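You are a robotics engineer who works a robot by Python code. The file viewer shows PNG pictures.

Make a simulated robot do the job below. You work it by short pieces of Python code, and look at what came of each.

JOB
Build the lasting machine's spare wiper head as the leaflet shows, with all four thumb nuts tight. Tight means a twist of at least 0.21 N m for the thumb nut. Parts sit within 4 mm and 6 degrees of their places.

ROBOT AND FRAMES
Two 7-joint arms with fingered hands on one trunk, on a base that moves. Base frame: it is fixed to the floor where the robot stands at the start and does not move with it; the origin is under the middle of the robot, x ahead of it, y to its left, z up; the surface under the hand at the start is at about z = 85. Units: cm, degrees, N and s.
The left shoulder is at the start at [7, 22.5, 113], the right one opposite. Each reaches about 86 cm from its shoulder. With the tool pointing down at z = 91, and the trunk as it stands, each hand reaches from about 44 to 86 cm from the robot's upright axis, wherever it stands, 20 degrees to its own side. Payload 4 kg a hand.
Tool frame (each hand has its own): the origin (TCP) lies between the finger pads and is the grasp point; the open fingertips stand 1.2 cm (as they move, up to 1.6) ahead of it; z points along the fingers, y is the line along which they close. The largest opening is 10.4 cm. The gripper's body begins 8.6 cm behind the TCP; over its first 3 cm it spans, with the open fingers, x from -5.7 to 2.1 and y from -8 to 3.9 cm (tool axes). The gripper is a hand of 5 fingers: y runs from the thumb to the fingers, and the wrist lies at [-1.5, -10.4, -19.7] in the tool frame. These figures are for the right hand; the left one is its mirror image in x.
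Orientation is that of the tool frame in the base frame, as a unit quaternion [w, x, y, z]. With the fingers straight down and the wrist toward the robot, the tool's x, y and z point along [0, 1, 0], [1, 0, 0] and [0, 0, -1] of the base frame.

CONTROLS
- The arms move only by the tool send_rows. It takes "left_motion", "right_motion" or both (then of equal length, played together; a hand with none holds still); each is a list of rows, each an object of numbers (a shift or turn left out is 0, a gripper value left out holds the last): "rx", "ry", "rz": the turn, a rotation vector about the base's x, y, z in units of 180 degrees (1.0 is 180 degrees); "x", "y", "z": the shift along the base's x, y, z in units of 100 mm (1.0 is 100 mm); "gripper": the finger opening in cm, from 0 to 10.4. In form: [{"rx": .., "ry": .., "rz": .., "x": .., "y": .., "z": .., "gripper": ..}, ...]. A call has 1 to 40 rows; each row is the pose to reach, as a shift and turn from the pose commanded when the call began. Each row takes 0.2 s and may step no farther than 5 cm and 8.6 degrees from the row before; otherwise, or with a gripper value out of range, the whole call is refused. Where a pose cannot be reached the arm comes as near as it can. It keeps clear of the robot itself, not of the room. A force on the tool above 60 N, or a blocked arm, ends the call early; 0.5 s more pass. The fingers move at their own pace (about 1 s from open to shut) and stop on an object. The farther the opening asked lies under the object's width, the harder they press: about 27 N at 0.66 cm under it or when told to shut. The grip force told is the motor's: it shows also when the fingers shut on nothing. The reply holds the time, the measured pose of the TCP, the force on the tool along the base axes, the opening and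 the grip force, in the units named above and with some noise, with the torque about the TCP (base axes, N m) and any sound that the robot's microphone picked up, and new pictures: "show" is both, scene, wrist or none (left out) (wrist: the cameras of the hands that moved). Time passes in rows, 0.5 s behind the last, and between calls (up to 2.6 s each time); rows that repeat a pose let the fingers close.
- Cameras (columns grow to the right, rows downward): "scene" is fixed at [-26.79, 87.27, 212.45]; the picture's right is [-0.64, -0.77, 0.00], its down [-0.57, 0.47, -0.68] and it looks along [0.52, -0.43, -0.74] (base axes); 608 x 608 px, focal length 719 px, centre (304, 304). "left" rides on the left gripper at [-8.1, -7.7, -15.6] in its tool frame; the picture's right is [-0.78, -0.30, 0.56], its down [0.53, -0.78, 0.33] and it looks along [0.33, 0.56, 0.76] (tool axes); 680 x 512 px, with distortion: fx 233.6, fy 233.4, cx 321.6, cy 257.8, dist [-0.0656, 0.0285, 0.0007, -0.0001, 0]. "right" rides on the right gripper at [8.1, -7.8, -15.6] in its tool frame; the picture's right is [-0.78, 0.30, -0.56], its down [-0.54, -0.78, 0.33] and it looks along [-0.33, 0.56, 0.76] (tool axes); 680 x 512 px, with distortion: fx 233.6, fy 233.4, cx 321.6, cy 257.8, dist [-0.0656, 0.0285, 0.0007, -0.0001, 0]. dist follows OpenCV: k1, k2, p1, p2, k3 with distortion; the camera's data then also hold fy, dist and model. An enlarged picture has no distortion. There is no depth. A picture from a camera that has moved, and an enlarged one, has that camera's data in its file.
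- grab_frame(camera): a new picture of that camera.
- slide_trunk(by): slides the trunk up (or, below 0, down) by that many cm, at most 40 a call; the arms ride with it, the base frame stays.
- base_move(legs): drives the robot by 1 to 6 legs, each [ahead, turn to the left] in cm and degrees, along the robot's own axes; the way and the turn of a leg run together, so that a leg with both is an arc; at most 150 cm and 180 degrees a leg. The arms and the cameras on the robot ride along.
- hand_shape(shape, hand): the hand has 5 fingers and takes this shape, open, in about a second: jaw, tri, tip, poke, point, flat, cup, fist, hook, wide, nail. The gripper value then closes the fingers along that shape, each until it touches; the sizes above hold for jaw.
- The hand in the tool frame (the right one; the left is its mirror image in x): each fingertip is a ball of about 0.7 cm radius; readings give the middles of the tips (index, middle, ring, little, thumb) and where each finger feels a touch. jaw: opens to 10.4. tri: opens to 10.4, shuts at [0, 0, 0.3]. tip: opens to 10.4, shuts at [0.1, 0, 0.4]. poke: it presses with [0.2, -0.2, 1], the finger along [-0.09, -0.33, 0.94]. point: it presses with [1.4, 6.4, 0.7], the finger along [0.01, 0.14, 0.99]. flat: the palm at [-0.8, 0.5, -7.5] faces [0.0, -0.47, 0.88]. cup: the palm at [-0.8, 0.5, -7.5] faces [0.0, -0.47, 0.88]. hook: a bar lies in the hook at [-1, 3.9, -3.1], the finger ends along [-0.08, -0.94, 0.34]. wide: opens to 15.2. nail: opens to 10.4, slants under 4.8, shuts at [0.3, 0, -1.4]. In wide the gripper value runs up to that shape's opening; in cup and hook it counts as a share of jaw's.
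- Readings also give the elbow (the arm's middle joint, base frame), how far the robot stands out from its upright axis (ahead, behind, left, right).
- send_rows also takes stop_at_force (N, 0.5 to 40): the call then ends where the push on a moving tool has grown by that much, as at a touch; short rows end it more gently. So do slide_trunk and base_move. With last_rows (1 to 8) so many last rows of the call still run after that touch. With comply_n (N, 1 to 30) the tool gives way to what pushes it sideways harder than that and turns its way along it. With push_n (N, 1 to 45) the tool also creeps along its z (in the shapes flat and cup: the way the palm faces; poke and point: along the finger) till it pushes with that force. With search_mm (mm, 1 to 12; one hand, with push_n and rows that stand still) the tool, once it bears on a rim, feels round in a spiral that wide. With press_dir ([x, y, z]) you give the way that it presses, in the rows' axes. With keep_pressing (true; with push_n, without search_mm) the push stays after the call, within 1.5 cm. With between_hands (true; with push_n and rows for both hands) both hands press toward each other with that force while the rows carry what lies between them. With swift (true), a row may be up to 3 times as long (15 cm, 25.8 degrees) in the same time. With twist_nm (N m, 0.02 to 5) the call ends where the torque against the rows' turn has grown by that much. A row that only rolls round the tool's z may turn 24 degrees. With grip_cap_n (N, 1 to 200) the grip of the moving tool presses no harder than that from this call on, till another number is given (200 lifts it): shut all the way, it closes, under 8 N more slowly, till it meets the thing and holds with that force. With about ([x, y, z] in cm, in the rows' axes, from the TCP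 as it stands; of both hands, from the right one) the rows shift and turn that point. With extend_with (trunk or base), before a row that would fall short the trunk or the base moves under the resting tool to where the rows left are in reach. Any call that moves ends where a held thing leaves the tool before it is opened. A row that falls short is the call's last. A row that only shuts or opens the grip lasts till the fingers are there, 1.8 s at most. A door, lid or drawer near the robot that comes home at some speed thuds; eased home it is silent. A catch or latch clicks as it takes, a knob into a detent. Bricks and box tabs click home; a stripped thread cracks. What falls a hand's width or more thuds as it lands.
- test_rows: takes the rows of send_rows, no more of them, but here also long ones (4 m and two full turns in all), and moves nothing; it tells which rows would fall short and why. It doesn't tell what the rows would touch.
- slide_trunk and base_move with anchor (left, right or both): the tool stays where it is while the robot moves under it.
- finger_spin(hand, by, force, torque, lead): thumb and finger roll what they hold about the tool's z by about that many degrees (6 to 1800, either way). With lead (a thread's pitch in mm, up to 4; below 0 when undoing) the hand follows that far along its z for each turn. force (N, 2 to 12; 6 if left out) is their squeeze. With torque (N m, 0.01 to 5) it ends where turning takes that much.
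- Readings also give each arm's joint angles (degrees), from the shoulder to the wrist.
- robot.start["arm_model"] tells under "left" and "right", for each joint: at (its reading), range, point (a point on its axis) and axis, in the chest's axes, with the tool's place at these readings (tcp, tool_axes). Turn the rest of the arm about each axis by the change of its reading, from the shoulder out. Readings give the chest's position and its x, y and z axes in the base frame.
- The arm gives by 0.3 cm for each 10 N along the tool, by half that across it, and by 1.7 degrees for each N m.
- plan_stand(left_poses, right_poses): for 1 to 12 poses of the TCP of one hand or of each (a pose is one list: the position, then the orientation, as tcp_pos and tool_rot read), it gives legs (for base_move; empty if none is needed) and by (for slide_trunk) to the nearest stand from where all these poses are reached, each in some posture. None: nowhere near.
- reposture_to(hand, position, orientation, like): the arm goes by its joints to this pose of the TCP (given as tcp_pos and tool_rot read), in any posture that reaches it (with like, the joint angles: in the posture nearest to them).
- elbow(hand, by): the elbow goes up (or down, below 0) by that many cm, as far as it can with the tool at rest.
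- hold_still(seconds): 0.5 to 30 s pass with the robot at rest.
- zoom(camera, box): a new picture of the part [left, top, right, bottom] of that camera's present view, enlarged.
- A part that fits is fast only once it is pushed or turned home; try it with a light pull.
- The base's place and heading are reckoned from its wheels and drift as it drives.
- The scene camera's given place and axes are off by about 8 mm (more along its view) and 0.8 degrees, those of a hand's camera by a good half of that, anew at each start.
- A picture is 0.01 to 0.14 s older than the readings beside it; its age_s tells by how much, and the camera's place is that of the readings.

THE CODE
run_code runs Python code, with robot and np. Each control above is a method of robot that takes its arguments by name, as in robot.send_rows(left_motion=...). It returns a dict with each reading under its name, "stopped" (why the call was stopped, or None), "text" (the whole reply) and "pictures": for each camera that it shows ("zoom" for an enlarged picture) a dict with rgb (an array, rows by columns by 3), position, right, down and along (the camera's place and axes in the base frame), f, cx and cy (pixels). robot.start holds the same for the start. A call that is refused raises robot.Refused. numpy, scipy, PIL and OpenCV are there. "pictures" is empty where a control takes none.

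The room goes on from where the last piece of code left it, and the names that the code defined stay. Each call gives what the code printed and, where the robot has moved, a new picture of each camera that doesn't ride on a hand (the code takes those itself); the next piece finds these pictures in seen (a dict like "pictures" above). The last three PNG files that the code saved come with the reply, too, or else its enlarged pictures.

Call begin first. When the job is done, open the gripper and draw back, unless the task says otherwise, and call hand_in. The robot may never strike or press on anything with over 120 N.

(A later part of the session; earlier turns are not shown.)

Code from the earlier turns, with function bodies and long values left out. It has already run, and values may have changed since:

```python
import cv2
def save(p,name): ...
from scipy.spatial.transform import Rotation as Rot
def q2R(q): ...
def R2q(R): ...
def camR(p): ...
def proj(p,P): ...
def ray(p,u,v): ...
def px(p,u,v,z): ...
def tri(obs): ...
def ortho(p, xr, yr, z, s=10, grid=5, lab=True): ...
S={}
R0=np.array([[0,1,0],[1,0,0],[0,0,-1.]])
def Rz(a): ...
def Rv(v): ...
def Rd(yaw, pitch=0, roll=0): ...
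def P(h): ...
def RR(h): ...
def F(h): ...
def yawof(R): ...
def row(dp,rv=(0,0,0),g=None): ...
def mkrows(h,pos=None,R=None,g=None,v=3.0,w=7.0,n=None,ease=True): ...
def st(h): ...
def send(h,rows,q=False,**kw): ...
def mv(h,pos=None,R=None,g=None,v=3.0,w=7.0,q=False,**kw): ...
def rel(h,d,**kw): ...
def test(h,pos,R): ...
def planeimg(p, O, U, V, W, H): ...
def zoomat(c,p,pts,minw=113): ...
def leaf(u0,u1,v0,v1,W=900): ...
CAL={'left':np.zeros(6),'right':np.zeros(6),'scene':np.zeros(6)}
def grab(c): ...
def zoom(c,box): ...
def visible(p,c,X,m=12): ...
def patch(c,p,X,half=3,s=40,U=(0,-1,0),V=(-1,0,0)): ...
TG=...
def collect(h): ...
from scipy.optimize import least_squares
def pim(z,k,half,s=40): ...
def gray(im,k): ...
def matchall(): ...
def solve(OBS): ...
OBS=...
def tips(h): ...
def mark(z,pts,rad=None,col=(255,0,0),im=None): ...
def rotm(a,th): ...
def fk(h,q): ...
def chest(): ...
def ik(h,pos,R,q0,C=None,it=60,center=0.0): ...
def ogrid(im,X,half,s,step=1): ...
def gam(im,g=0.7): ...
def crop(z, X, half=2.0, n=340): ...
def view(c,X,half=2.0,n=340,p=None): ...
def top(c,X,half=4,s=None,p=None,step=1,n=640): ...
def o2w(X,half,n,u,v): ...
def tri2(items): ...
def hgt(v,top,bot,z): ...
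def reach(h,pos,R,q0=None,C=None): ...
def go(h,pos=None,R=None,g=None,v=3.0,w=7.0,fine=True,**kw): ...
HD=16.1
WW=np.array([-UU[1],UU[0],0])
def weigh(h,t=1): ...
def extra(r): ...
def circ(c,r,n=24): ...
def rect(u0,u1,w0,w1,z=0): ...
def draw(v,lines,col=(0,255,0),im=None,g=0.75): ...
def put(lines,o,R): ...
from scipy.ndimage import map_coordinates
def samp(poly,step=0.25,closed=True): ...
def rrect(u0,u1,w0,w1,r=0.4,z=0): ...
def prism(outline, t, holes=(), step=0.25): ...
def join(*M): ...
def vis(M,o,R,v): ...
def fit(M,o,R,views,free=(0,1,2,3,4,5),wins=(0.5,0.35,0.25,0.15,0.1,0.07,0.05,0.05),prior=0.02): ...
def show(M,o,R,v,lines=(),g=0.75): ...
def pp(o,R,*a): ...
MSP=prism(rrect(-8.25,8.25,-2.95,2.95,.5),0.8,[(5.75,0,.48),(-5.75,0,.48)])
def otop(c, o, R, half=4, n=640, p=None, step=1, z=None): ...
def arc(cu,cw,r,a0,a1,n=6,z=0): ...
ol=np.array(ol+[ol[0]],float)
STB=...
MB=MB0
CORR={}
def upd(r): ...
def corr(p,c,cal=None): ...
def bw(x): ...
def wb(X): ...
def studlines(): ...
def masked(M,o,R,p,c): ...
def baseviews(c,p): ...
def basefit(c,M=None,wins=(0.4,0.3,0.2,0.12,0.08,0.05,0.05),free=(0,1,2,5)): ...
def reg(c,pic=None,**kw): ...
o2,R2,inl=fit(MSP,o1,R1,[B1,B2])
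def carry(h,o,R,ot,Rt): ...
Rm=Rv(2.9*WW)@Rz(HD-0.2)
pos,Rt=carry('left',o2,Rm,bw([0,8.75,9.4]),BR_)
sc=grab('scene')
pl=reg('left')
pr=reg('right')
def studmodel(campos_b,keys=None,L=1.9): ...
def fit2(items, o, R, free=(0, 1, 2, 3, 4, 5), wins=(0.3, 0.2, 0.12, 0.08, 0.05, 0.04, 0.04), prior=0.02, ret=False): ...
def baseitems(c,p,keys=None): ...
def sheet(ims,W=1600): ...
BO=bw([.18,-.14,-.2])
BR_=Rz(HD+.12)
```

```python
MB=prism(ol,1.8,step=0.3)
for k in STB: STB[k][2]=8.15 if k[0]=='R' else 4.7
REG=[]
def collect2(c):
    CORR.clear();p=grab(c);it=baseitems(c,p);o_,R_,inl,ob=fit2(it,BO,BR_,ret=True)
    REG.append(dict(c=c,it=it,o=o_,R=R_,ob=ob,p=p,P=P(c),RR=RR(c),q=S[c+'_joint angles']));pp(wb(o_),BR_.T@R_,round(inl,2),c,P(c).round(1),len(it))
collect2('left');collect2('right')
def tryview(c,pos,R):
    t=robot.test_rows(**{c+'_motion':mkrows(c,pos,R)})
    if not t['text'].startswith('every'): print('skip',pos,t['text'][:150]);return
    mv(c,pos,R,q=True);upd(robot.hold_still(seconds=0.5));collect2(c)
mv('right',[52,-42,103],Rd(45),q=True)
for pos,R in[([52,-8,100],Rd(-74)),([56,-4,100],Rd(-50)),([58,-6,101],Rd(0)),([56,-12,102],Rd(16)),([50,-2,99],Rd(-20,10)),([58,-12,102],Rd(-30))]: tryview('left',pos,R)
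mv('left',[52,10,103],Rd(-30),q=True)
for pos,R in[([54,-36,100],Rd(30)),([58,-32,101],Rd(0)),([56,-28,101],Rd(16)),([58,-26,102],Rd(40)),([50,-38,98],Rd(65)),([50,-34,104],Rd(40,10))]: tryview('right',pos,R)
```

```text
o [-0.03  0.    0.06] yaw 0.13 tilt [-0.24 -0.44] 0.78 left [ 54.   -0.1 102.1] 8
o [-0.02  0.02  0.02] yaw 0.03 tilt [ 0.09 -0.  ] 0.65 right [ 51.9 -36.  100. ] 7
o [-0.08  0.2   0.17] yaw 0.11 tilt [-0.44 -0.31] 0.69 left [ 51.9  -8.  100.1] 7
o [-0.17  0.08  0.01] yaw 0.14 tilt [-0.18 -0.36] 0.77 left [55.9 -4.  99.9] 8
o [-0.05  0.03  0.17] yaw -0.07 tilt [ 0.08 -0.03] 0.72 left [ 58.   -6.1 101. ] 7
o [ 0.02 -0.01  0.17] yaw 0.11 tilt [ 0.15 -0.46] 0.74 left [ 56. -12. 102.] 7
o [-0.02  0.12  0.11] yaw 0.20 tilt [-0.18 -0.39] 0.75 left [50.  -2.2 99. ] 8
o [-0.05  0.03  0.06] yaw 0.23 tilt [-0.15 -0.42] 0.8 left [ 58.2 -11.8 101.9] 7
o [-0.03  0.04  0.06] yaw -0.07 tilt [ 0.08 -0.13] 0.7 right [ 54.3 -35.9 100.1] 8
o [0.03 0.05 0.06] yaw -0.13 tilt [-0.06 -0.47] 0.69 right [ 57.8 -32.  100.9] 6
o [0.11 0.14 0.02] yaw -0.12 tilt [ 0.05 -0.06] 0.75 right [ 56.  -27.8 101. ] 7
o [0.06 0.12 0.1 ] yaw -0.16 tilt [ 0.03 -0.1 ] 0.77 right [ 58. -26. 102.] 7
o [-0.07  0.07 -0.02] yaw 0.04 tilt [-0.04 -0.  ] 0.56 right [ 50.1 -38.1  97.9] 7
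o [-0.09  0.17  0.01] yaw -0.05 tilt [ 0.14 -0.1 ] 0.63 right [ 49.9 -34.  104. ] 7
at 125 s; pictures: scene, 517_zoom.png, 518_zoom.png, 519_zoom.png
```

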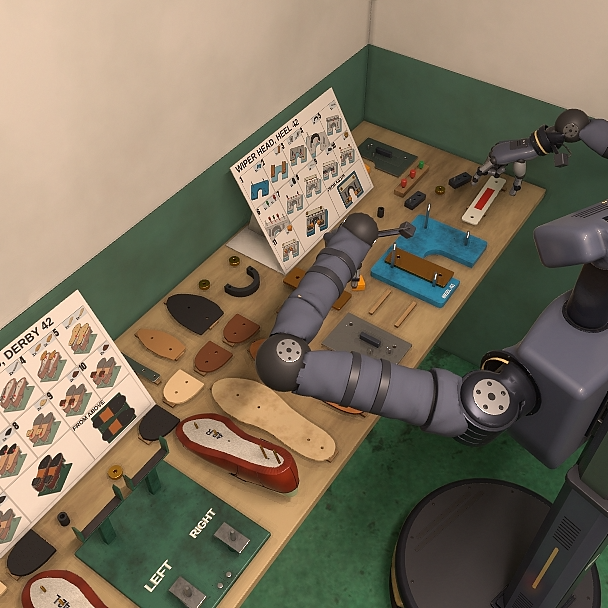

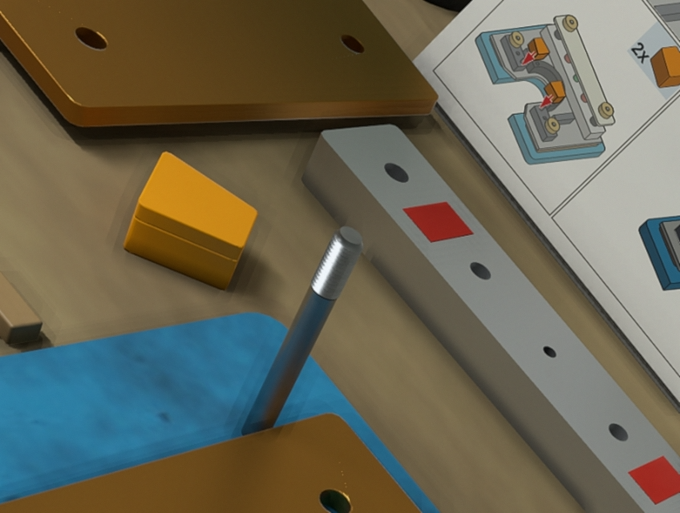

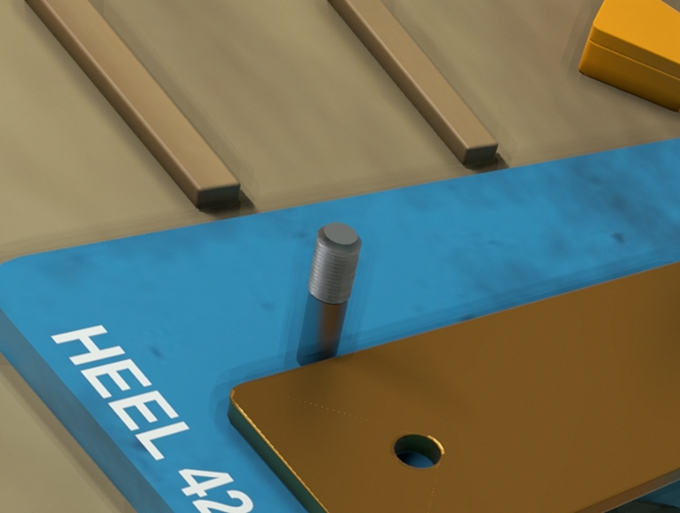

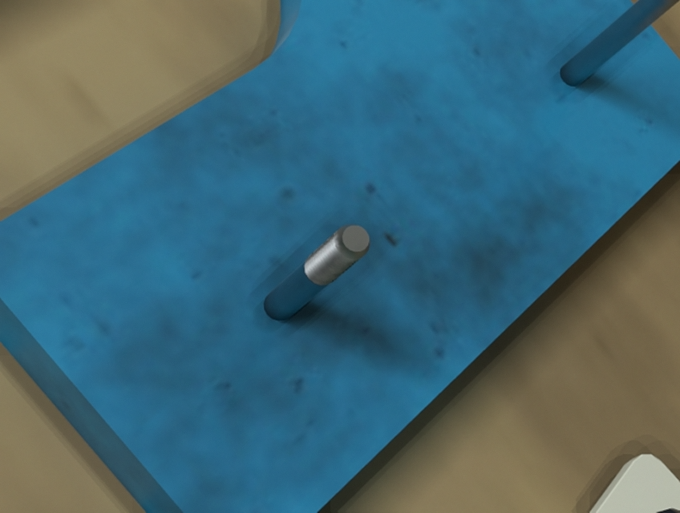

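```python
from scipy.sparse import lil_matrix
NAMES=['thick','hR','hF','Lrear','Lfront','W','notch r','notch u','stud du','stud r','tip r']
def basis(p):
    B=np.zeros((len(p),3,11));u,w,z=p.T;stud=z>1;pl_=~stud
    B[z<-1,2,0]=-1;B[stud&(u>0),2,1]=1;B[stud&(u<0),2,2]=1
    B[pl_&(u>8.6),0,3]=1;B[pl_&(u<-9.1)&~((np.abs(w)<3.61)&(u>-10.2)),0,4]=-1
    m=pl_&(np.abs(w)>11.85);B[m,1,5]=np.sign(w[m])
    m=pl_&(np.abs(w)<3.61)&(u<2)&(u>-10.24);d=np.stack([np.maximum(u[m]+2.25,0),w[m]],1);d/=np.linalg.norm(d,axis=1)[:,None];B[m,0,6]=d[:,0];B[m,1,6]=d[:,1];B[m&(u>-2.25),0,7]=1
    B[stud,0,8]=np.sign(u[stud])
    d=np.stack([u-np.sign(u)*5.75,w-np.sign(w)*8.75],1);rr=np.linalg.norm(d,axis=1);d/=rr[:,None]+1e-9
    for j,m in((9,stud&(rr>.35)),(10,stud&(rr<.35))): B[m,0,j]=d[m,0];B[m,1,j]=d[m,1]
    return B
for R_ in REG: R_['B']=[basis(x[1]) for x in R_['ob']]
def resv(R_,th,y):
    Rr=Rv(y[3:])@R_['R']
    return np.concatenate([((proj(v,R_['o']+y[:3]+(p+B@th)@Rr.T)-tq)*n).sum(1)*w for (v,p,tq,n,w),B in zip(R_['ob'],R_['B'])])
def resall(x): return np.concatenate([resv(R_,x[:11],x[11+6*i:17+6*i]) for i,R_ in enumerate(REG)])
ns=[len(resv(R_,np.zeros(11),np.zeros(6))) for R_ in REG];Jp=lil_matrix((sum(ns),11+6*len(REG)));a0=0
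for i,n_ in enumerate(ns): Jp[a0:a0+n_,:11]=1;Jp[a0:a0+n_,11+6*i:17+6*i]=1;a0+=n_
s_=least_squares(resall,np.zeros(11+6*len(REG)),jac_sparsity=Jp,loss='cauchy',f_scale=0.012,x_scale='jac',max_nfev=60)
print(dict(zip(NAMES,s_.x[:11].round(3))))
for i,R_ in enumerate(REG):
    y=s_.x[11+6*i:17+6*i];R_['o2']=R_['o']+y[:3];R_['R2']=Rv(y[3:])@R_['R'];pp(wb(R_['o2']),BR_.T@R_['R2'],R_['c'])
TH=s_.x[:11]
# hand-eye: camera pose relative to the base plate against the reported pose
def heres(x):
    ob_=BO+x[12:15];Rb=Rz(x[15])@BR_;out=[]
    for R_ in REG:
        c=R_['c'];p=R_['p'];q=corr(p['raw'],c,x[:6] if c=='left' else x[6:12])
        # base origin and axes in camera axes: seen against predicted
        a_=camR(p)@(R_['o2']-p['position']);b_=camR(q)@(ob_-q['position'])
        out+=list(a_-b_)+list(0.6*np.degrees(Rot.from_matrix(camR(p)@R_['R2']@(camR(q)@Rb).T).as_rotvec()))
    return np.array(out)
CORR.clear()
s2=least_squares(heres,np.r_[CAL['left'],CAL['right'],0,0,0,0]);print(s2.x.round(3));print(CAL);print(heres(s2.x).reshape(-1,6).round(2))
```

```text
{'thick': np.float64(-0.116), 'hR': np.float64(0.03), 'hF': np.float64(-0.02), 'Lrear': np.float64(0.002), 'Lfront': np.float64(-0.017), 'W': np.float64(-0.005), 'notch r': np.float64(-0.001), 'notch u': np.float64(0.012), 'stud du': np.float64(-0.009), 'stud r': np.float64(0.001), 'tip r': np.float64(-0.003)}
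o [-0.04  0.02  0.08] yaw 0.13 tilt [-0.19 -0.44] left
o [-0.03  0.02  0.02] yaw 0.02 tilt [ 0.07 -0.03] right
o [-0.1   0.21  0.17] yaw 0.11 tilt [-0.37 -0.28] left
o [-0.18  0.1   0.03] yaw 0.14 tilt [-0.13 -0.36] left
o [-0.06  0.03  0.17] yaw -0.04 tilt [ 0.11 -0.11] left
o [ 0.01 -0.01  0.18] yaw 0.11 tilt [ 0.19 -0.41] left
o [-0.04  0.13  0.13] yaw 0.23 tilt [-0.16 -0.4 ] left
o [-0.06  0.04  0.07] yaw 0.23 tilt [-0.12 -0.38] left
o [-0.05  0.04  0.08] yaw -0.08 tilt [ 0.07 -0.11] right
o [0.02 0.06 0.08] yaw -0.12 tilt [-0.04 -0.46] right
o [0.1  0.14 0.03] yaw -0.13 tilt [ 0.05 -0.05] right
o [0.05 0.12 0.12] yaw -0.16 tilt [ 0.05 -0.11] right
o [-0.09  0.06 -0.01] yaw 0.01 tilt [-0.05 -0.03] right
o [-0.11  0.17  0.03] yaw -0.06 tilt [ 0.11 -0.09] right
[ 0.191  0.44  -0.676  0.413 -0.283  0.082  0.015  0.049  0.099 -0.184 -0.283 -0.474 -0.023  0.1   -0.195 -0.035]
{'left': array([ 0.20041009,  0.09738536, -1.02192697,  0.74991866, -0.07322508, -0.05272274]), 'right': array([ 0.19648884, -0.00805784, -0.07473849, -0.17361515, -0.17065762, -0.56360663]), 'scene': array([0., 0., 0., 0., 0., 0.])}
[[-0.   -0.05  0.01 -0.02 -0.05  0.03]
 [ 0.    0.08 -0.01  0.02  0.01 -0.07]
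 [ 0.02  0.02 -0.06 -0.05  0.02  0.03]
 [ 0.12  0.02 -0.01 -0.03  0.06 -0.02]
 [-0.04  0.02 -0.03  0.13  0.14 -0.03]
 [-0.02 -0.03  0.01 -0.01 -0.04  0.02]
 [-0.1   0.01  0.    0.01 -0.09  0.  ]
 [ 0.02  0.    0.08 -0.04 -0.03 -0.05]
 [ 0.03  0.07 -0.02 -0.01  0.01 -0.  ]
 [ 0.06 -0.01  0.03  0.01 -0.15  0.12]
 [ 0.   -0.09  0.07 -0.04  0.05 -0.01]
 [ 0.07 -0.07 -0.01 -0.01  0.04  0.04]
 [-0.08  0.04 -0.03  0.05  0.09 -0.07]
 [-0.08 -0.03 -0.03 -0.02 -0.   -0.01]]
at 125 s; pictures: none, as the robot has not moved
```

```python
ks=list(TG)
def jres(x):
    o=[]
    for h,vi,k,raw,uv in OBS:
        z=corr(raw,h,x[:6] if h=='left' else x[6:12]);i=ks.index(k)
        o+=list((proj(z,x[16+3*i:19+3*i])-uv)/raw['f']*30*0.5)
    return np.r_[o,heres(x[:16])]
s3=least_squares(jres,np.r_[s2.x,np.concatenate([TG[k][0] for k in ks])],loss='soft_l1',f_scale=0.06)
print(s3.x.round(3));r_=jres(s3.x);print(np.sqrt((r_[:2*len(OBS)]**2).mean())*2,np.sqrt((r_[2*len(OBS):]**2).mean()))
print(np.sqrt(np.diag(np.linalg.inv(s3.jac.T@s3.jac))*(r_**2).mean()).round(2)[:16])
CAL['left']=s3.x[:6];CAL['right']=s3.x[6:12];BO=BO+s3.x[12:15];BR_=Rz(s3.x[15])@BR_;print(BO,yawof(BR_@R0))
MB=prism(ol,1.68,step=0.3)
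for k in STB: STB[k][2]=8.18 if k[0]=='R' else 4.68
out=[]
upd(robot.hand_shape(shape='tip',hand='left'))
for h in('left','right'):
    send(h,[row([0,0,0],g=3)]*2,q=True)
    p=grab(h);z=zoomat(h,p,tips(h)[[0,4]],minw=113)
    out.append(mark(z,tips(h)[[0,4]],0.7))
save(np.hstack(out),'a.png')
```

```text
[  0.074   0.361  -0.891   0.404  -0.292   0.083   0.142  -0.03   -0.108  -0.186  -0.253  -0.482  -0.059   0.094   0.061  -0.029  68.289   0.695  87.269
  72.278 -11.505  87.296  42.418 -14.159  87.244  80.028  -4.36   90.025  84.141 -19.304  90.038  91.511 -13.639 104.956]
0.05453990915871163 0.05339273898099253
[0.04 0.03 0.04 0.04 0.04 0.05 0.04 0.03 0.04 0.04 0.03 0.05 0.02 0.02 0.05 0.06]
[ 54.0421112  -19.45743694  87.16144682] 16.19097904514566
at 130 s; pictures: scene, a.png
```

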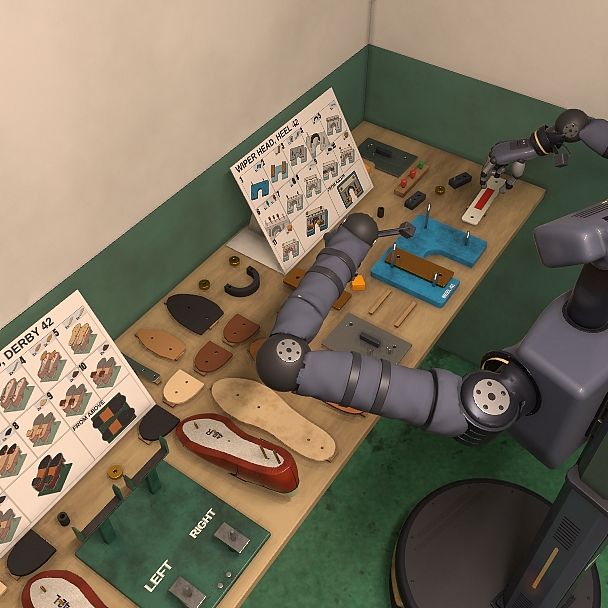

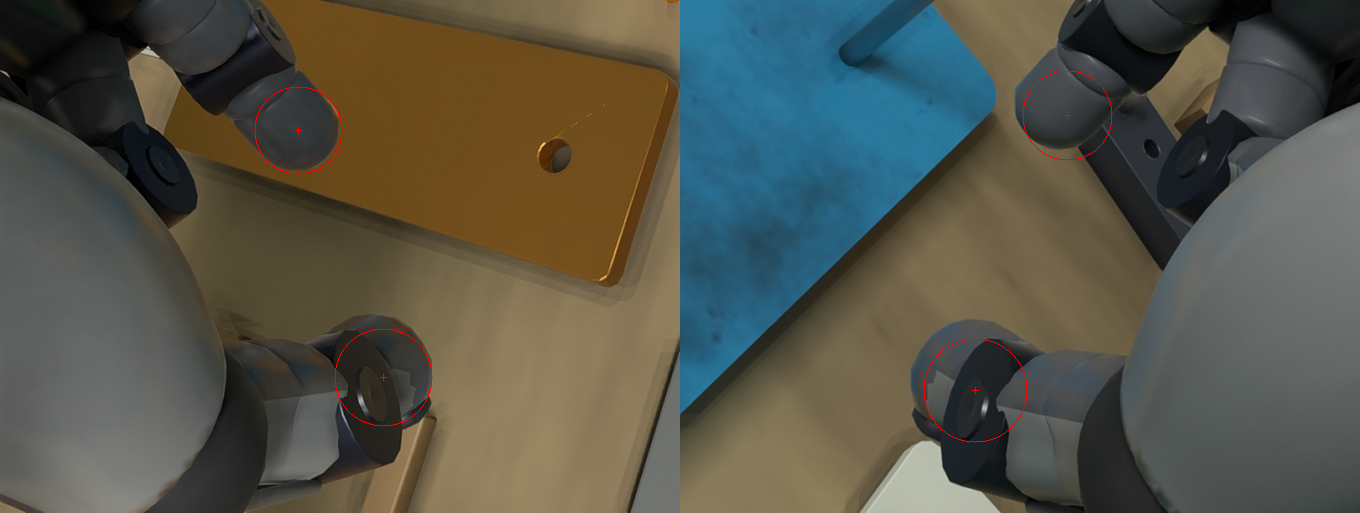

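```python
upd(robot.hand_shape(shape='tri',hand='left'))
go('left',[52,-6,106],Rd(-74),g=6)
go('right',[54,-40,99],Rd(70,15))
pr=grab('right');save(pr,'b.png')
def toolview(c,h,y=0,p=None):
    p=grab(c) if p is None else p;R=RR(h);X=P(h)+R@[0,y,-5.5]
    im,z=patch(c,p,X,8,45,R[:,0],R[:,2])
    im=gam(im);ov=im.copy()
    for i in range(-8,9):
        u=int((i+8)*45);cv2.line(ov,(u,0),(u,720),(255,255,255),1);cv2.putText(im,str(i),(u+2,12),0,.4,(0,255,255),1)
    for i in range(-13,3):
        v=int((i+5.5+8)*45);cv2.line(ov,(0,v),(720,v),(255,255,255),1);cv2.putText(im,str(i),(2,v-2),0,.4,(255,255,0),1)
    return cv2.addWeighted(ov,.2,im,.8,0)
print(RR('left').T@(pr['position']-P('left')),RR('left').T@(sc['position']-P('left')))
save(np.hstack([toolview('right','left',1,pr),toolview('scene','left',0)]),'a.png')
```

```text
L t134 p [ 51.99  -5.97 106.  ] yaw -73.9 z [-0.002 -0.002 -1.   ] F [-0.1, 0.2, 0.5] T [-0.02, -0.06, 0.01] gap 6.0 gf 0.0 stop: None
R t136 p [ 53.85 -39.96  98.99] yaw 69.8 z [ 0.091  0.238 -0.967] F [0.0, -0.1, -0.5] T [0.01, -0.01, 0.0] gap 2.8 gf 0.0 stop: None
[-20.89202992  37.5178839   -6.22630713] [ -50.05316816 -111.26071421 -106.60647227]
at 136 s; pictures: scene, b.png, a.png
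```

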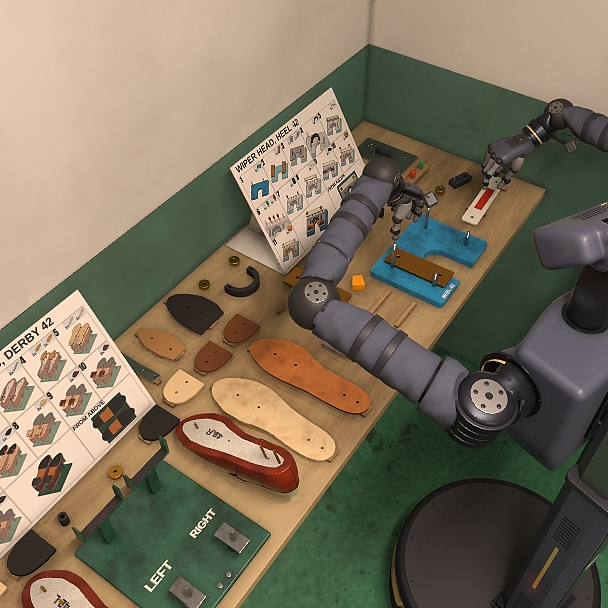

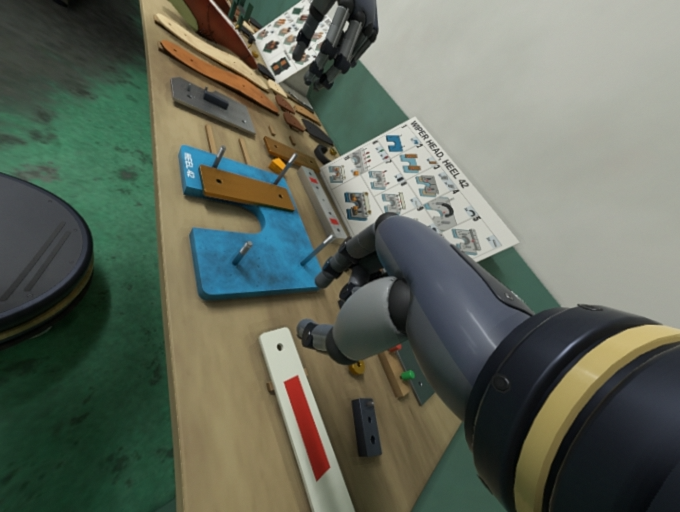

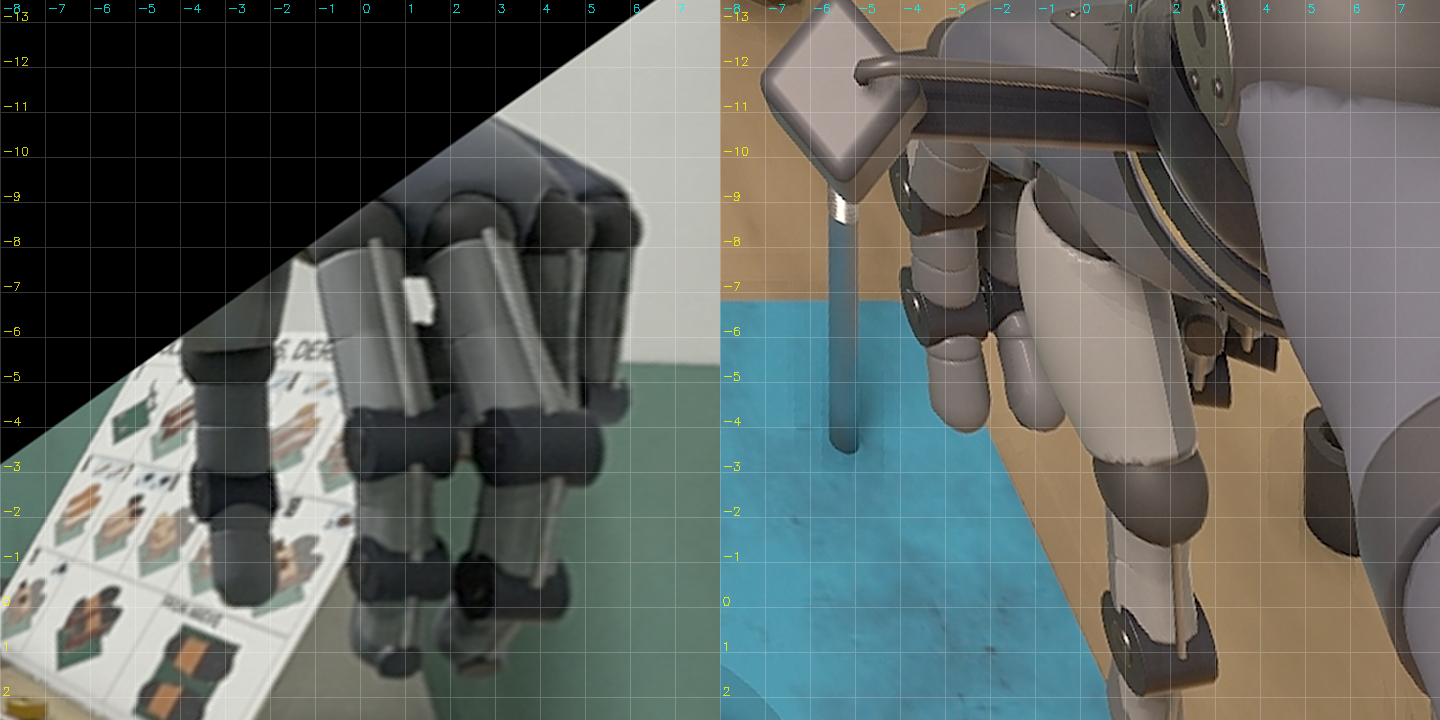

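```python
def hd(R): return np.degrees(np.arctan2(R[1,0],R[0,0]))
def reg(c,pic=None,keys=None,wins=(0.3,0.2,0.12,0.08,0.05,0.04,0.04),q=False):
    CORR.pop(c,None);p=grab(c);it=baseitems(c,p,keys)
    o,R,inl=fit2(it,BO,BR_,wins=wins,prior=0.05)
    if not q: print('reg',c,end=' ');pp(wb(o),BR_.T@R,round(inl,2))
    if pic: save(sheet([show(M,o,R,v) for M,v in it],1560),pic)
    A_=BR_@R.T;CORR[c]=(A_,BO-A_@o);return grab(c)
go('right',[52,-37,100],Rd(55))
go('left',bw([0.1,5.45,12]),Rd(hd(BR_)-90),g=7.2)
pr=reg('right');pl=reg('left')
vs=[view('right',bw([0,5.45,.4]),9,700,pr),view('left',bw([0,5.45,.4]),9,700,pl)]
o_,R_,inl=fit2([(MSP,v) for v in vs],bw([0.1,5.45,.8]),BR_,free=(0,1,2,5));pp(wb(o_),BR_.T@R_,inl)
save(np.hstack([show(MSP,o_,R_,v) for v in vs]),'a.png')
osp,Rsp=o_,R_
```

```text
R t138 p [ 52.01 -36.96 100.03] yaw 55.0 z [ 0.001 -0.004 -1.   ] F [0.0, 0.5, -0.8] T [0.0, 0.0, -0.01] gap 2.8 gf 0.1 stop: None
L t140 p [ 52.61 -14.12  99.04] yaw -73.4 z [-0.002 -0.    -1.   ] F [0.2, -0.7, 0.0] T [-0.01, 0.01, -0.01] gap 7.13 gf 0.0 stop: None
reg right o [ 0.05  0.01 -0.1 ] yaw 0.03 tilt [0.06 0.04] 0.78
reg left o [-0.03 -0.01  0.02] yaw -0.06 tilt [ 0.05 -0.12] 0.87
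o [0.1  5.48 0.81] yaw 0.61 tilt [0. 0.] 0.45501730103806226
at 140 s; pictures: scene, a.png
```

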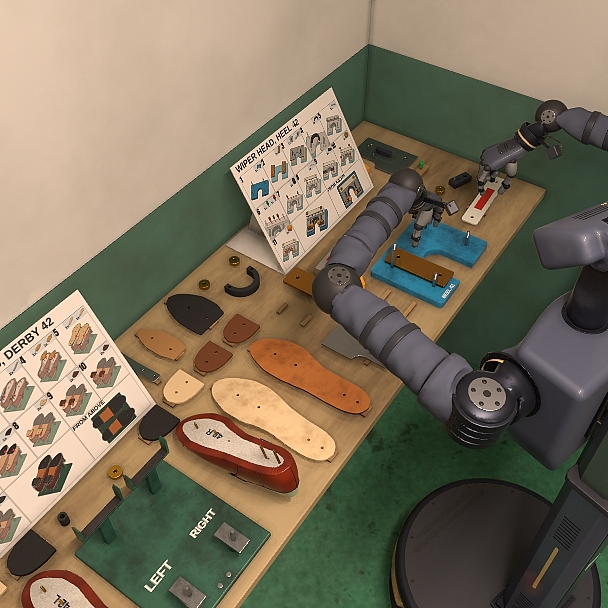

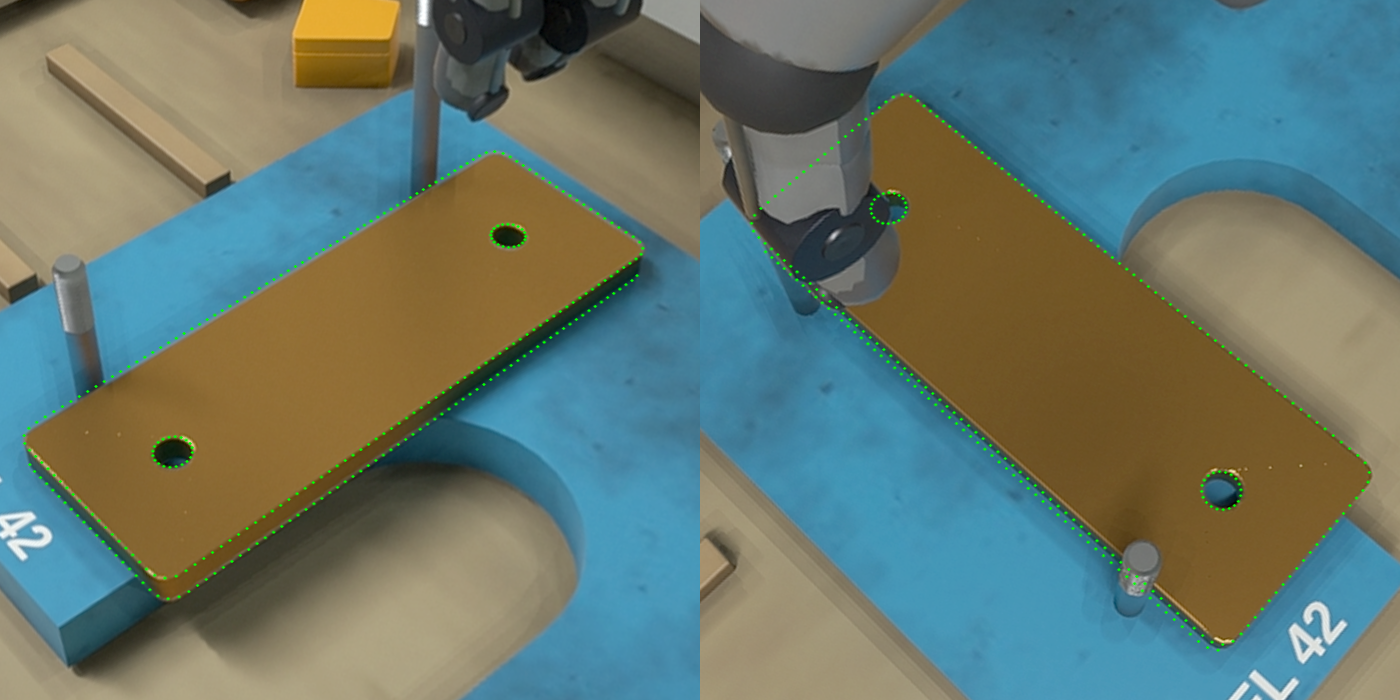

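```python
MSP=prism(rrect(-8.23,8.23,-2.9,2.9,.45),0.8,[(5.75,0,.47),(-5.75,0,.47)],step=0.15)
Rg=Rd(hd(Rsp)-90)
r=mv('left',[osp[0],osp[1],BO[2]+2.2],Rg,v=0.5,stop_at_force=3)
go('left',[osp[0],osp[1],BO[2]+2.0],Rg)
r=rel('left',[0,0,-1.3],v=0.08,stop_at_force=2);weigh('left',.5);print(P('left')[2]-BO[2],S['left_fingertips'])
pr=grab('right');save(gam(view('right',P('left'),6,700,pr)['rgb']),'a.png')
```

```text
L t144 p [ 52.82 -14.16  89.41] yaw -73.6 z [-0.002 -0.    -1.   ] F [0.7, 0.5, -0.2] T [-0.04, 0.03, 0.04] gap 7.13 gf 0.0 stop: None
L t146 p [ 52.61 -14.11  89.18] yaw -73.6 z [-0.008 -0.001 -1.   ] F [0.2, -0.1, 0.2] T [0.01, 0.01, 0.01] gap 7.13 gf 0.0 stop: None
L t150 p [ 52.61 -14.19  88.22] yaw -73.4 z [-0.006 -0.003 -1.   ] F [-0.7, 0.4, 2.1] T [-0.09, -0.03, 0.03] gap 7.15 gf 0.2 stop: stopped in row 17 (left hand): the force on the tool changed by as much as was asked; the commanded pose now lies on the row's line, as far along as the tool got
  > stopped in row 17 (left hand): the force on the tool changed by as much as was asked; the commanded pose now lies on the row's line, as far along as the tool got
mean F [0.17, 0.96, 2.78] T [-0.07, -0.05, 0.08] gap 7.19 touch [None, [1.22, 4.45, 1.15], None, None, None]
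1.1085531795152122 [[-0.92, 4.25, 0.48], [0.88, 4.28, 0.4], [2.48, -0.74, -5.47], [3.72, -0.8, -6.23], [-0.08, -4.44, 0.31]]
at 151 s; pictures: scene, a.png
```

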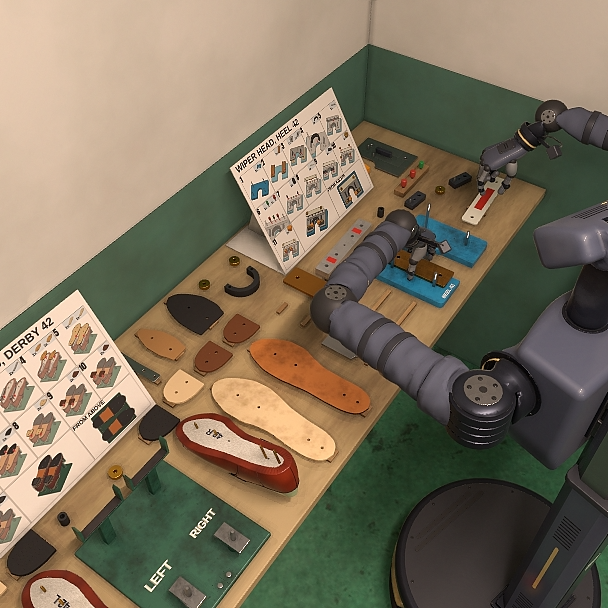

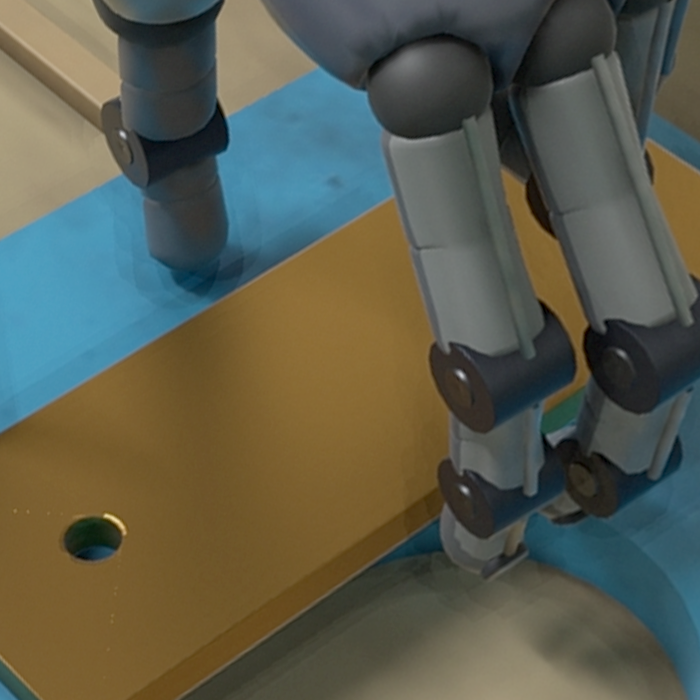

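```python
r=send('left',[row([0,0,0])]*6,push_n=6);print(S.get('left_touch'),P('left')[2]-BO[2])
r=send('left',[row([0,0,0],g=4.5)]*3,push_n=5,grip_cap_n=16);weigh('left',.5);print(P('left')[2]-BO[2],S['left_fingertips'])
r=send('left',[row([0,0,0.1*i]) for i in range(1,7)]);weigh('left',1);print(P('left')[2]-BO[2],S['left_fingertips'])
pr=reg('right');pl=reg('left')
def meas(M,o,R,cams=('right','left'),half=9,n=700,free=(0,1,2,3,4,5),pic='a.png',wins=(0.4,0.3,0.2,0.12,0.08,0.05,0.04,0.04),cen=None,prior=0.02,g=0.75):
    vs=[view(c,o if cen is None else cen,half,n) for c in cams]
    o_,R_,inl=fit2([(M,v) for v in vs],o,R,free=free,wins=wins,prior=prior);pp(wb(o_),BR_.T@R_,round(inl,2))
    if pic: save(np.hstack([show(M,o_,R_,v,studlines(),g) for v in vs]),pic)
    return o_,R_,vs
o_,R_,vs=meas(MSP,osp+[0,0,.35],Rsp)
```

```text
L t152 p [ 52.55 -14.06  88.1 ] yaw -73.4 z [-0.003 -0.008 -1.   ] F [0.4, 1.5, 5.4] T [-0.16, -0.09, 0.0] gap 7.19 gf 0.0 stop: None
[None, [1.26, 4.31, 1.18], None, None, [-0.4, -4.97, 1.12]] 0.9385531795152104
L t154 p [ 52.58 -14.05  88.14] yaw -73.6 z [-0.004 -0.003 -1.   ] F [1.2, -1.0, 4.2] T [0.04, 0.01, 0.01] gap 5.28 gf 16.1 stop: None
mean F [0.83, -1.96, 4.94] T [0.06, -0.05, 0.02] gap 5.16 touch [[-1.02, 3.04, 0.42], [0.95, 3.04, 0.62], None, None, [0.03, -2.9, 0.39]]
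0.9885531795152218 [[-0.86, 3.41, 0.37], [0.77, 3.38, 0.42], [2.51, -0.68, -6.14], [3.66, -0.71, -6.89], [0.02, -3.31, 0.27]]
L t156 p [ 52.65 -14.16  88.84] yaw -73.4 z [-0.004 -0.003 -1.   ] F [1.2, -2.3, 4.2] T [-0.01, -0.05, 0.04] gap 4.43 gf 10.8 stop: None
mean F [0.49, -1.69, 5.53] T [-0.08, -0.01, 0.0] gap 4.38 touch [[-0.85, 2.78, 0.96], [0.75, 2.9, 1.12], None, None, [-0.03, -2.69, 1.06]]
1.7085531795152207 [[-0.91, 2.81, 0.37], [0.76, 3.03, 0.44], [2.53, -0.61, -6.01], [3.63, -0.68, -6.58], [0.02, -2.72, 0.23]]
reg right o [-0.08 -0.09 -0.1 ] yaw -0.01 tilt [-0.06  0.08] 0.69
reg left o [ 0.02  0.01 -0.06] yaw -0.00 tilt [-0.01 -0.07] 0.87
o [0.06 5.5  0.8 ] yaw -0.17 tilt [-0.14  0.3 ] 0.56
at 157 s; pictures: scene, a.png
```

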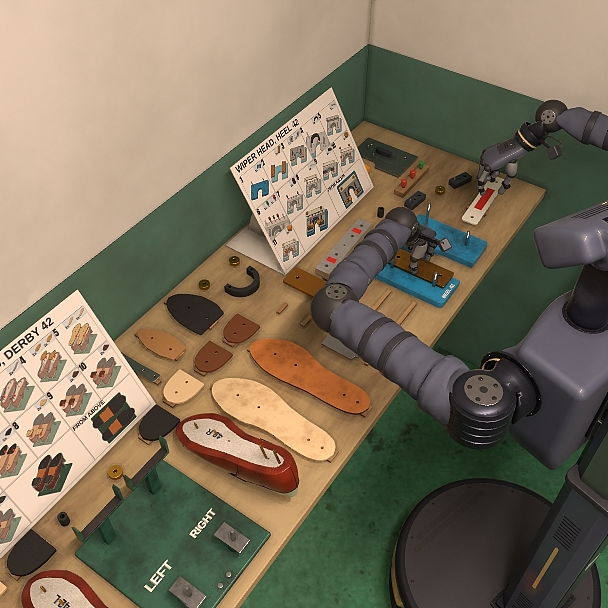

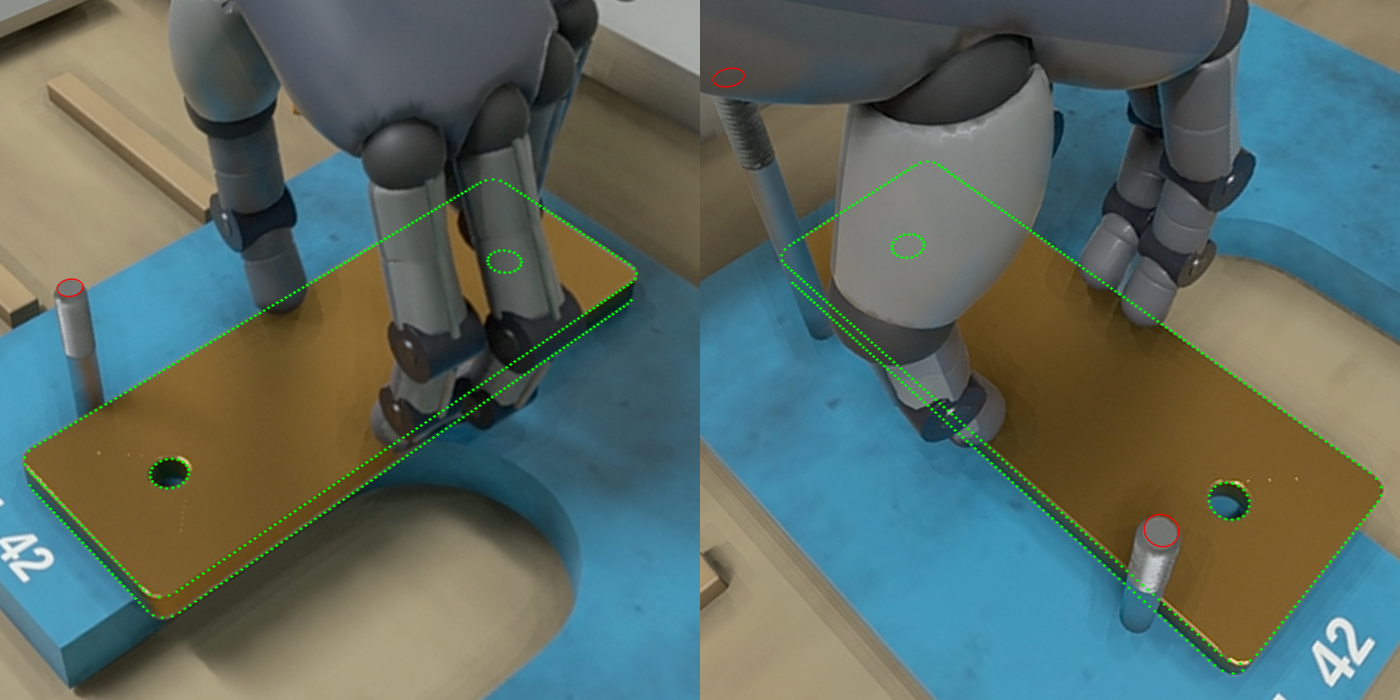

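```python
send('left',[row([0,0,0.2],g=7.2)]*2)
Rg=Rd(hd(BR_)-90)
go('left',bw([0.06,5.45,1.6]),Rg)
r=mv('left',bw([0.06,5.45,1.12]),Rg,v=0.1)
r=send('left',[row([0,0,0],g=4.8)]*2,grip_cap_n=9);weigh('left',.5)
r=mv('left',bw([2,2.5,1.12]),Rg,v=0.4,stop_at_force=12);weigh('left',.5)
r=mv('left',bw([2.4,0,1.12]),Rg,v=0.4,stop_at_force=12);weigh('left',.5)
o_,R_,vs=meas(MSP,bw([2.4,0,.8]),BR_,free=(0,1,5),wins=(0.8,0.5,0.3,0.2,.1,.05,.05))
```

```text
L t158 p [ 52.64 -14.13  88.65] yaw -73.4 z [-0.006  0.001 -1.   ] F [0.3, -0.3, 0.1] T [-0.02, 0.01, -0.01] gap 7.09 gf 0.0 stop: None
L t159 p [ 52.59 -14.21  88.73] yaw -74.0 z [ 0.002  0.    -1.   ] F [0.7, -0.3, 0.6] T [-0.03, -0.01, 0.0] gap 7.12 gf 0.1 stop: None
L t160 p [ 52.49 -14.28  88.42] yaw -74.0 z [ 0.002  0.    -1.   ] F [0.1, 0.7, -0.4] T [0.01, 0.02, 0.01] gap 7.12 gf 0.2 stop: None
L t162 p [ 52.65 -14.34  88.27] yaw -74.0 z [ 0.002  0.002 -1.   ] F [1.7, -1.9, -0.4] T [0.05, 0.05, 0.02] gap 5.25 gf 9.2 stop: None
mean F [0.27, -1.34, 0.24] T [0.01, 0.0, 0.01] gap 5.25 touch [[-0.92, 2.88, 0.35], [0.87, 2.86, 0.43], None, None, [0.01, -2.99, 0.54]]
L t164 p [ 55.01 -16.33  88.55] yaw -73.6 z [-0.006 -0.003 -1.   ] F [-1.5, 2.5, 4.6] T [0.11, 0.01, 0.02] gap 5.15 gf 4.7 stop: None
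mean F [-2.42, 2.28, 4.28] T [0.08, 0.04, 0.03] gap 5.15 touch [[-0.85, 2.78, 0.68], [0.76, 2.68, 0.6], None, None, [0.0, -3.09, 0.54]]
L t167 p [ 56.45 -18.83  88.24] yaw -73.8 z [ 0.  0. -1.] F [-1.1, 3.6, 6.2] T [0.14, 0.03, -0.01] gap 5.25 gf 5.2 stop: None
mean F [-1.65, 3.55, 6.4] T [0.15, 0.03, 0.02] gap 5.25 touch [[-0.86, 2.6, 0.51], [0.75, 2.57, 0.59], None, None, [0.03, -3.17, 0.5]]
o [2.47 0.16 0.8 ] yaw 0.48 tilt [0. 0.] 0.42
at 168 s; pictures: scene, a.png
```

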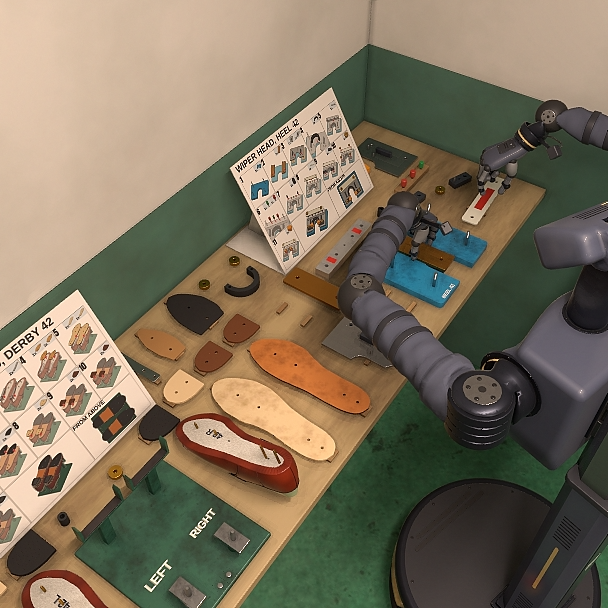

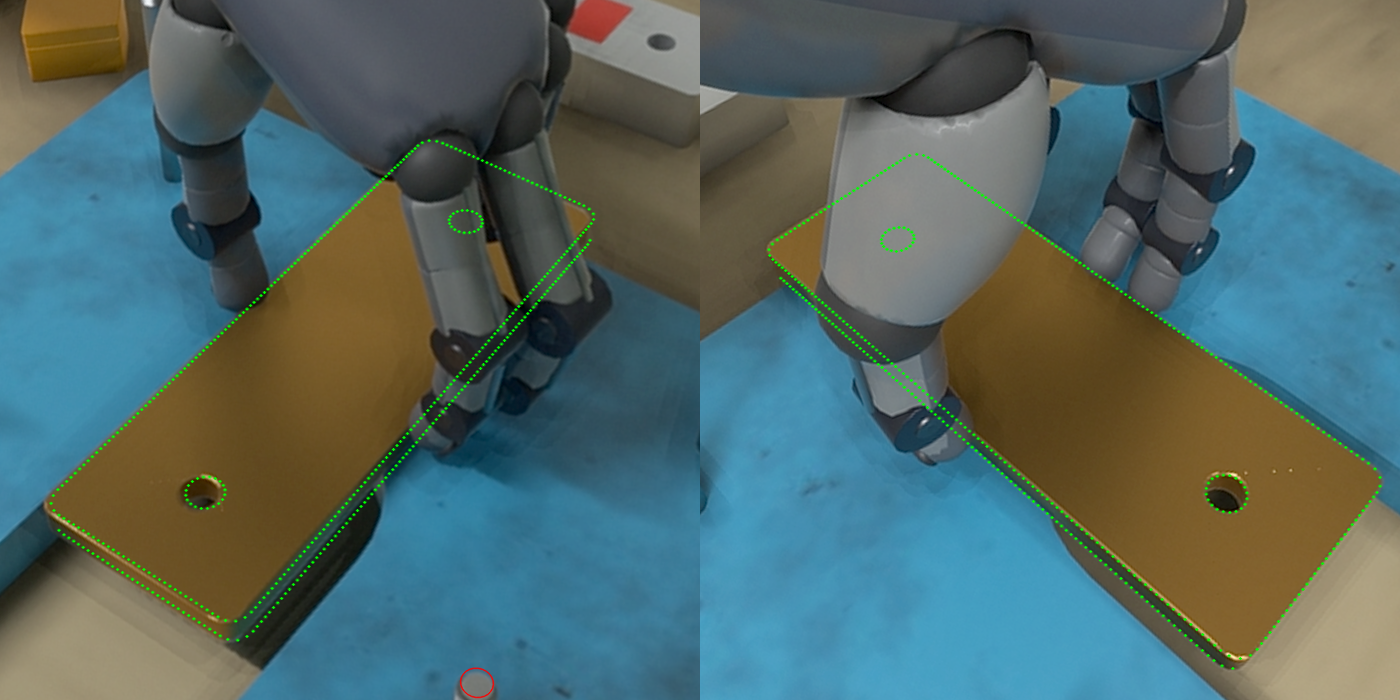

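```python
r=mv('left',bw([2.2,0,1.1]),Rd(hd(BR_)-90+35),w=3,stop_at_force=12);weigh('left',.5)
r=mv('left',bw([2.2,0,1.1]),Rd(hd(BR_)-90+70),w=3,stop_at_force=12);weigh('left',.5)
o_,R_,vs=meas(MSP,bw([2.2,0,.8]),Rz(68)@BR_,free=(0,1,5),wins=(0.8,0.5,0.3,0.2,.1,.05,.05))
```

```text
L t170 p [ 56.22 -19.07  88.73] yaw -39.3 z [ 0.01  -0.006 -1.   ] F [1.2, -0.9, 9.3] T [-0.03, -0.05, -0.14] gap 5.11 gf 6.7 stop: None
mean F [0.74, -1.01, 10.73] T [0.04, 0.07, -0.09] gap 4.68 touch [[-0.76, 2.67, 0.85], [1.06, 3.19, 1.09], None, None, [0.04, -2.9, 0.94]]
L t174 p [ 56.15 -18.77  88.62] yaw -4.5 z [ 0.005 -0.006 -1.   ] F [1.6, -1.3, 18.6] T [0.13, 0.06, -0.44] gap 4.97 gf 7.4 stop: None
mean F [1.74, -1.26, 18.84] T [0.09, 0.1, -0.42] gap 4.93 touch [[-0.63, 2.41, 0.89], [0.9, 3.41, 1.0], None, None, [0.71, -3.35, 0.92]]
o [ 2.43 -0.04  0.8 ] yaw 65.17 tilt [0. 0.] 0.24
at 174 s; pictures: scene, a.png
```

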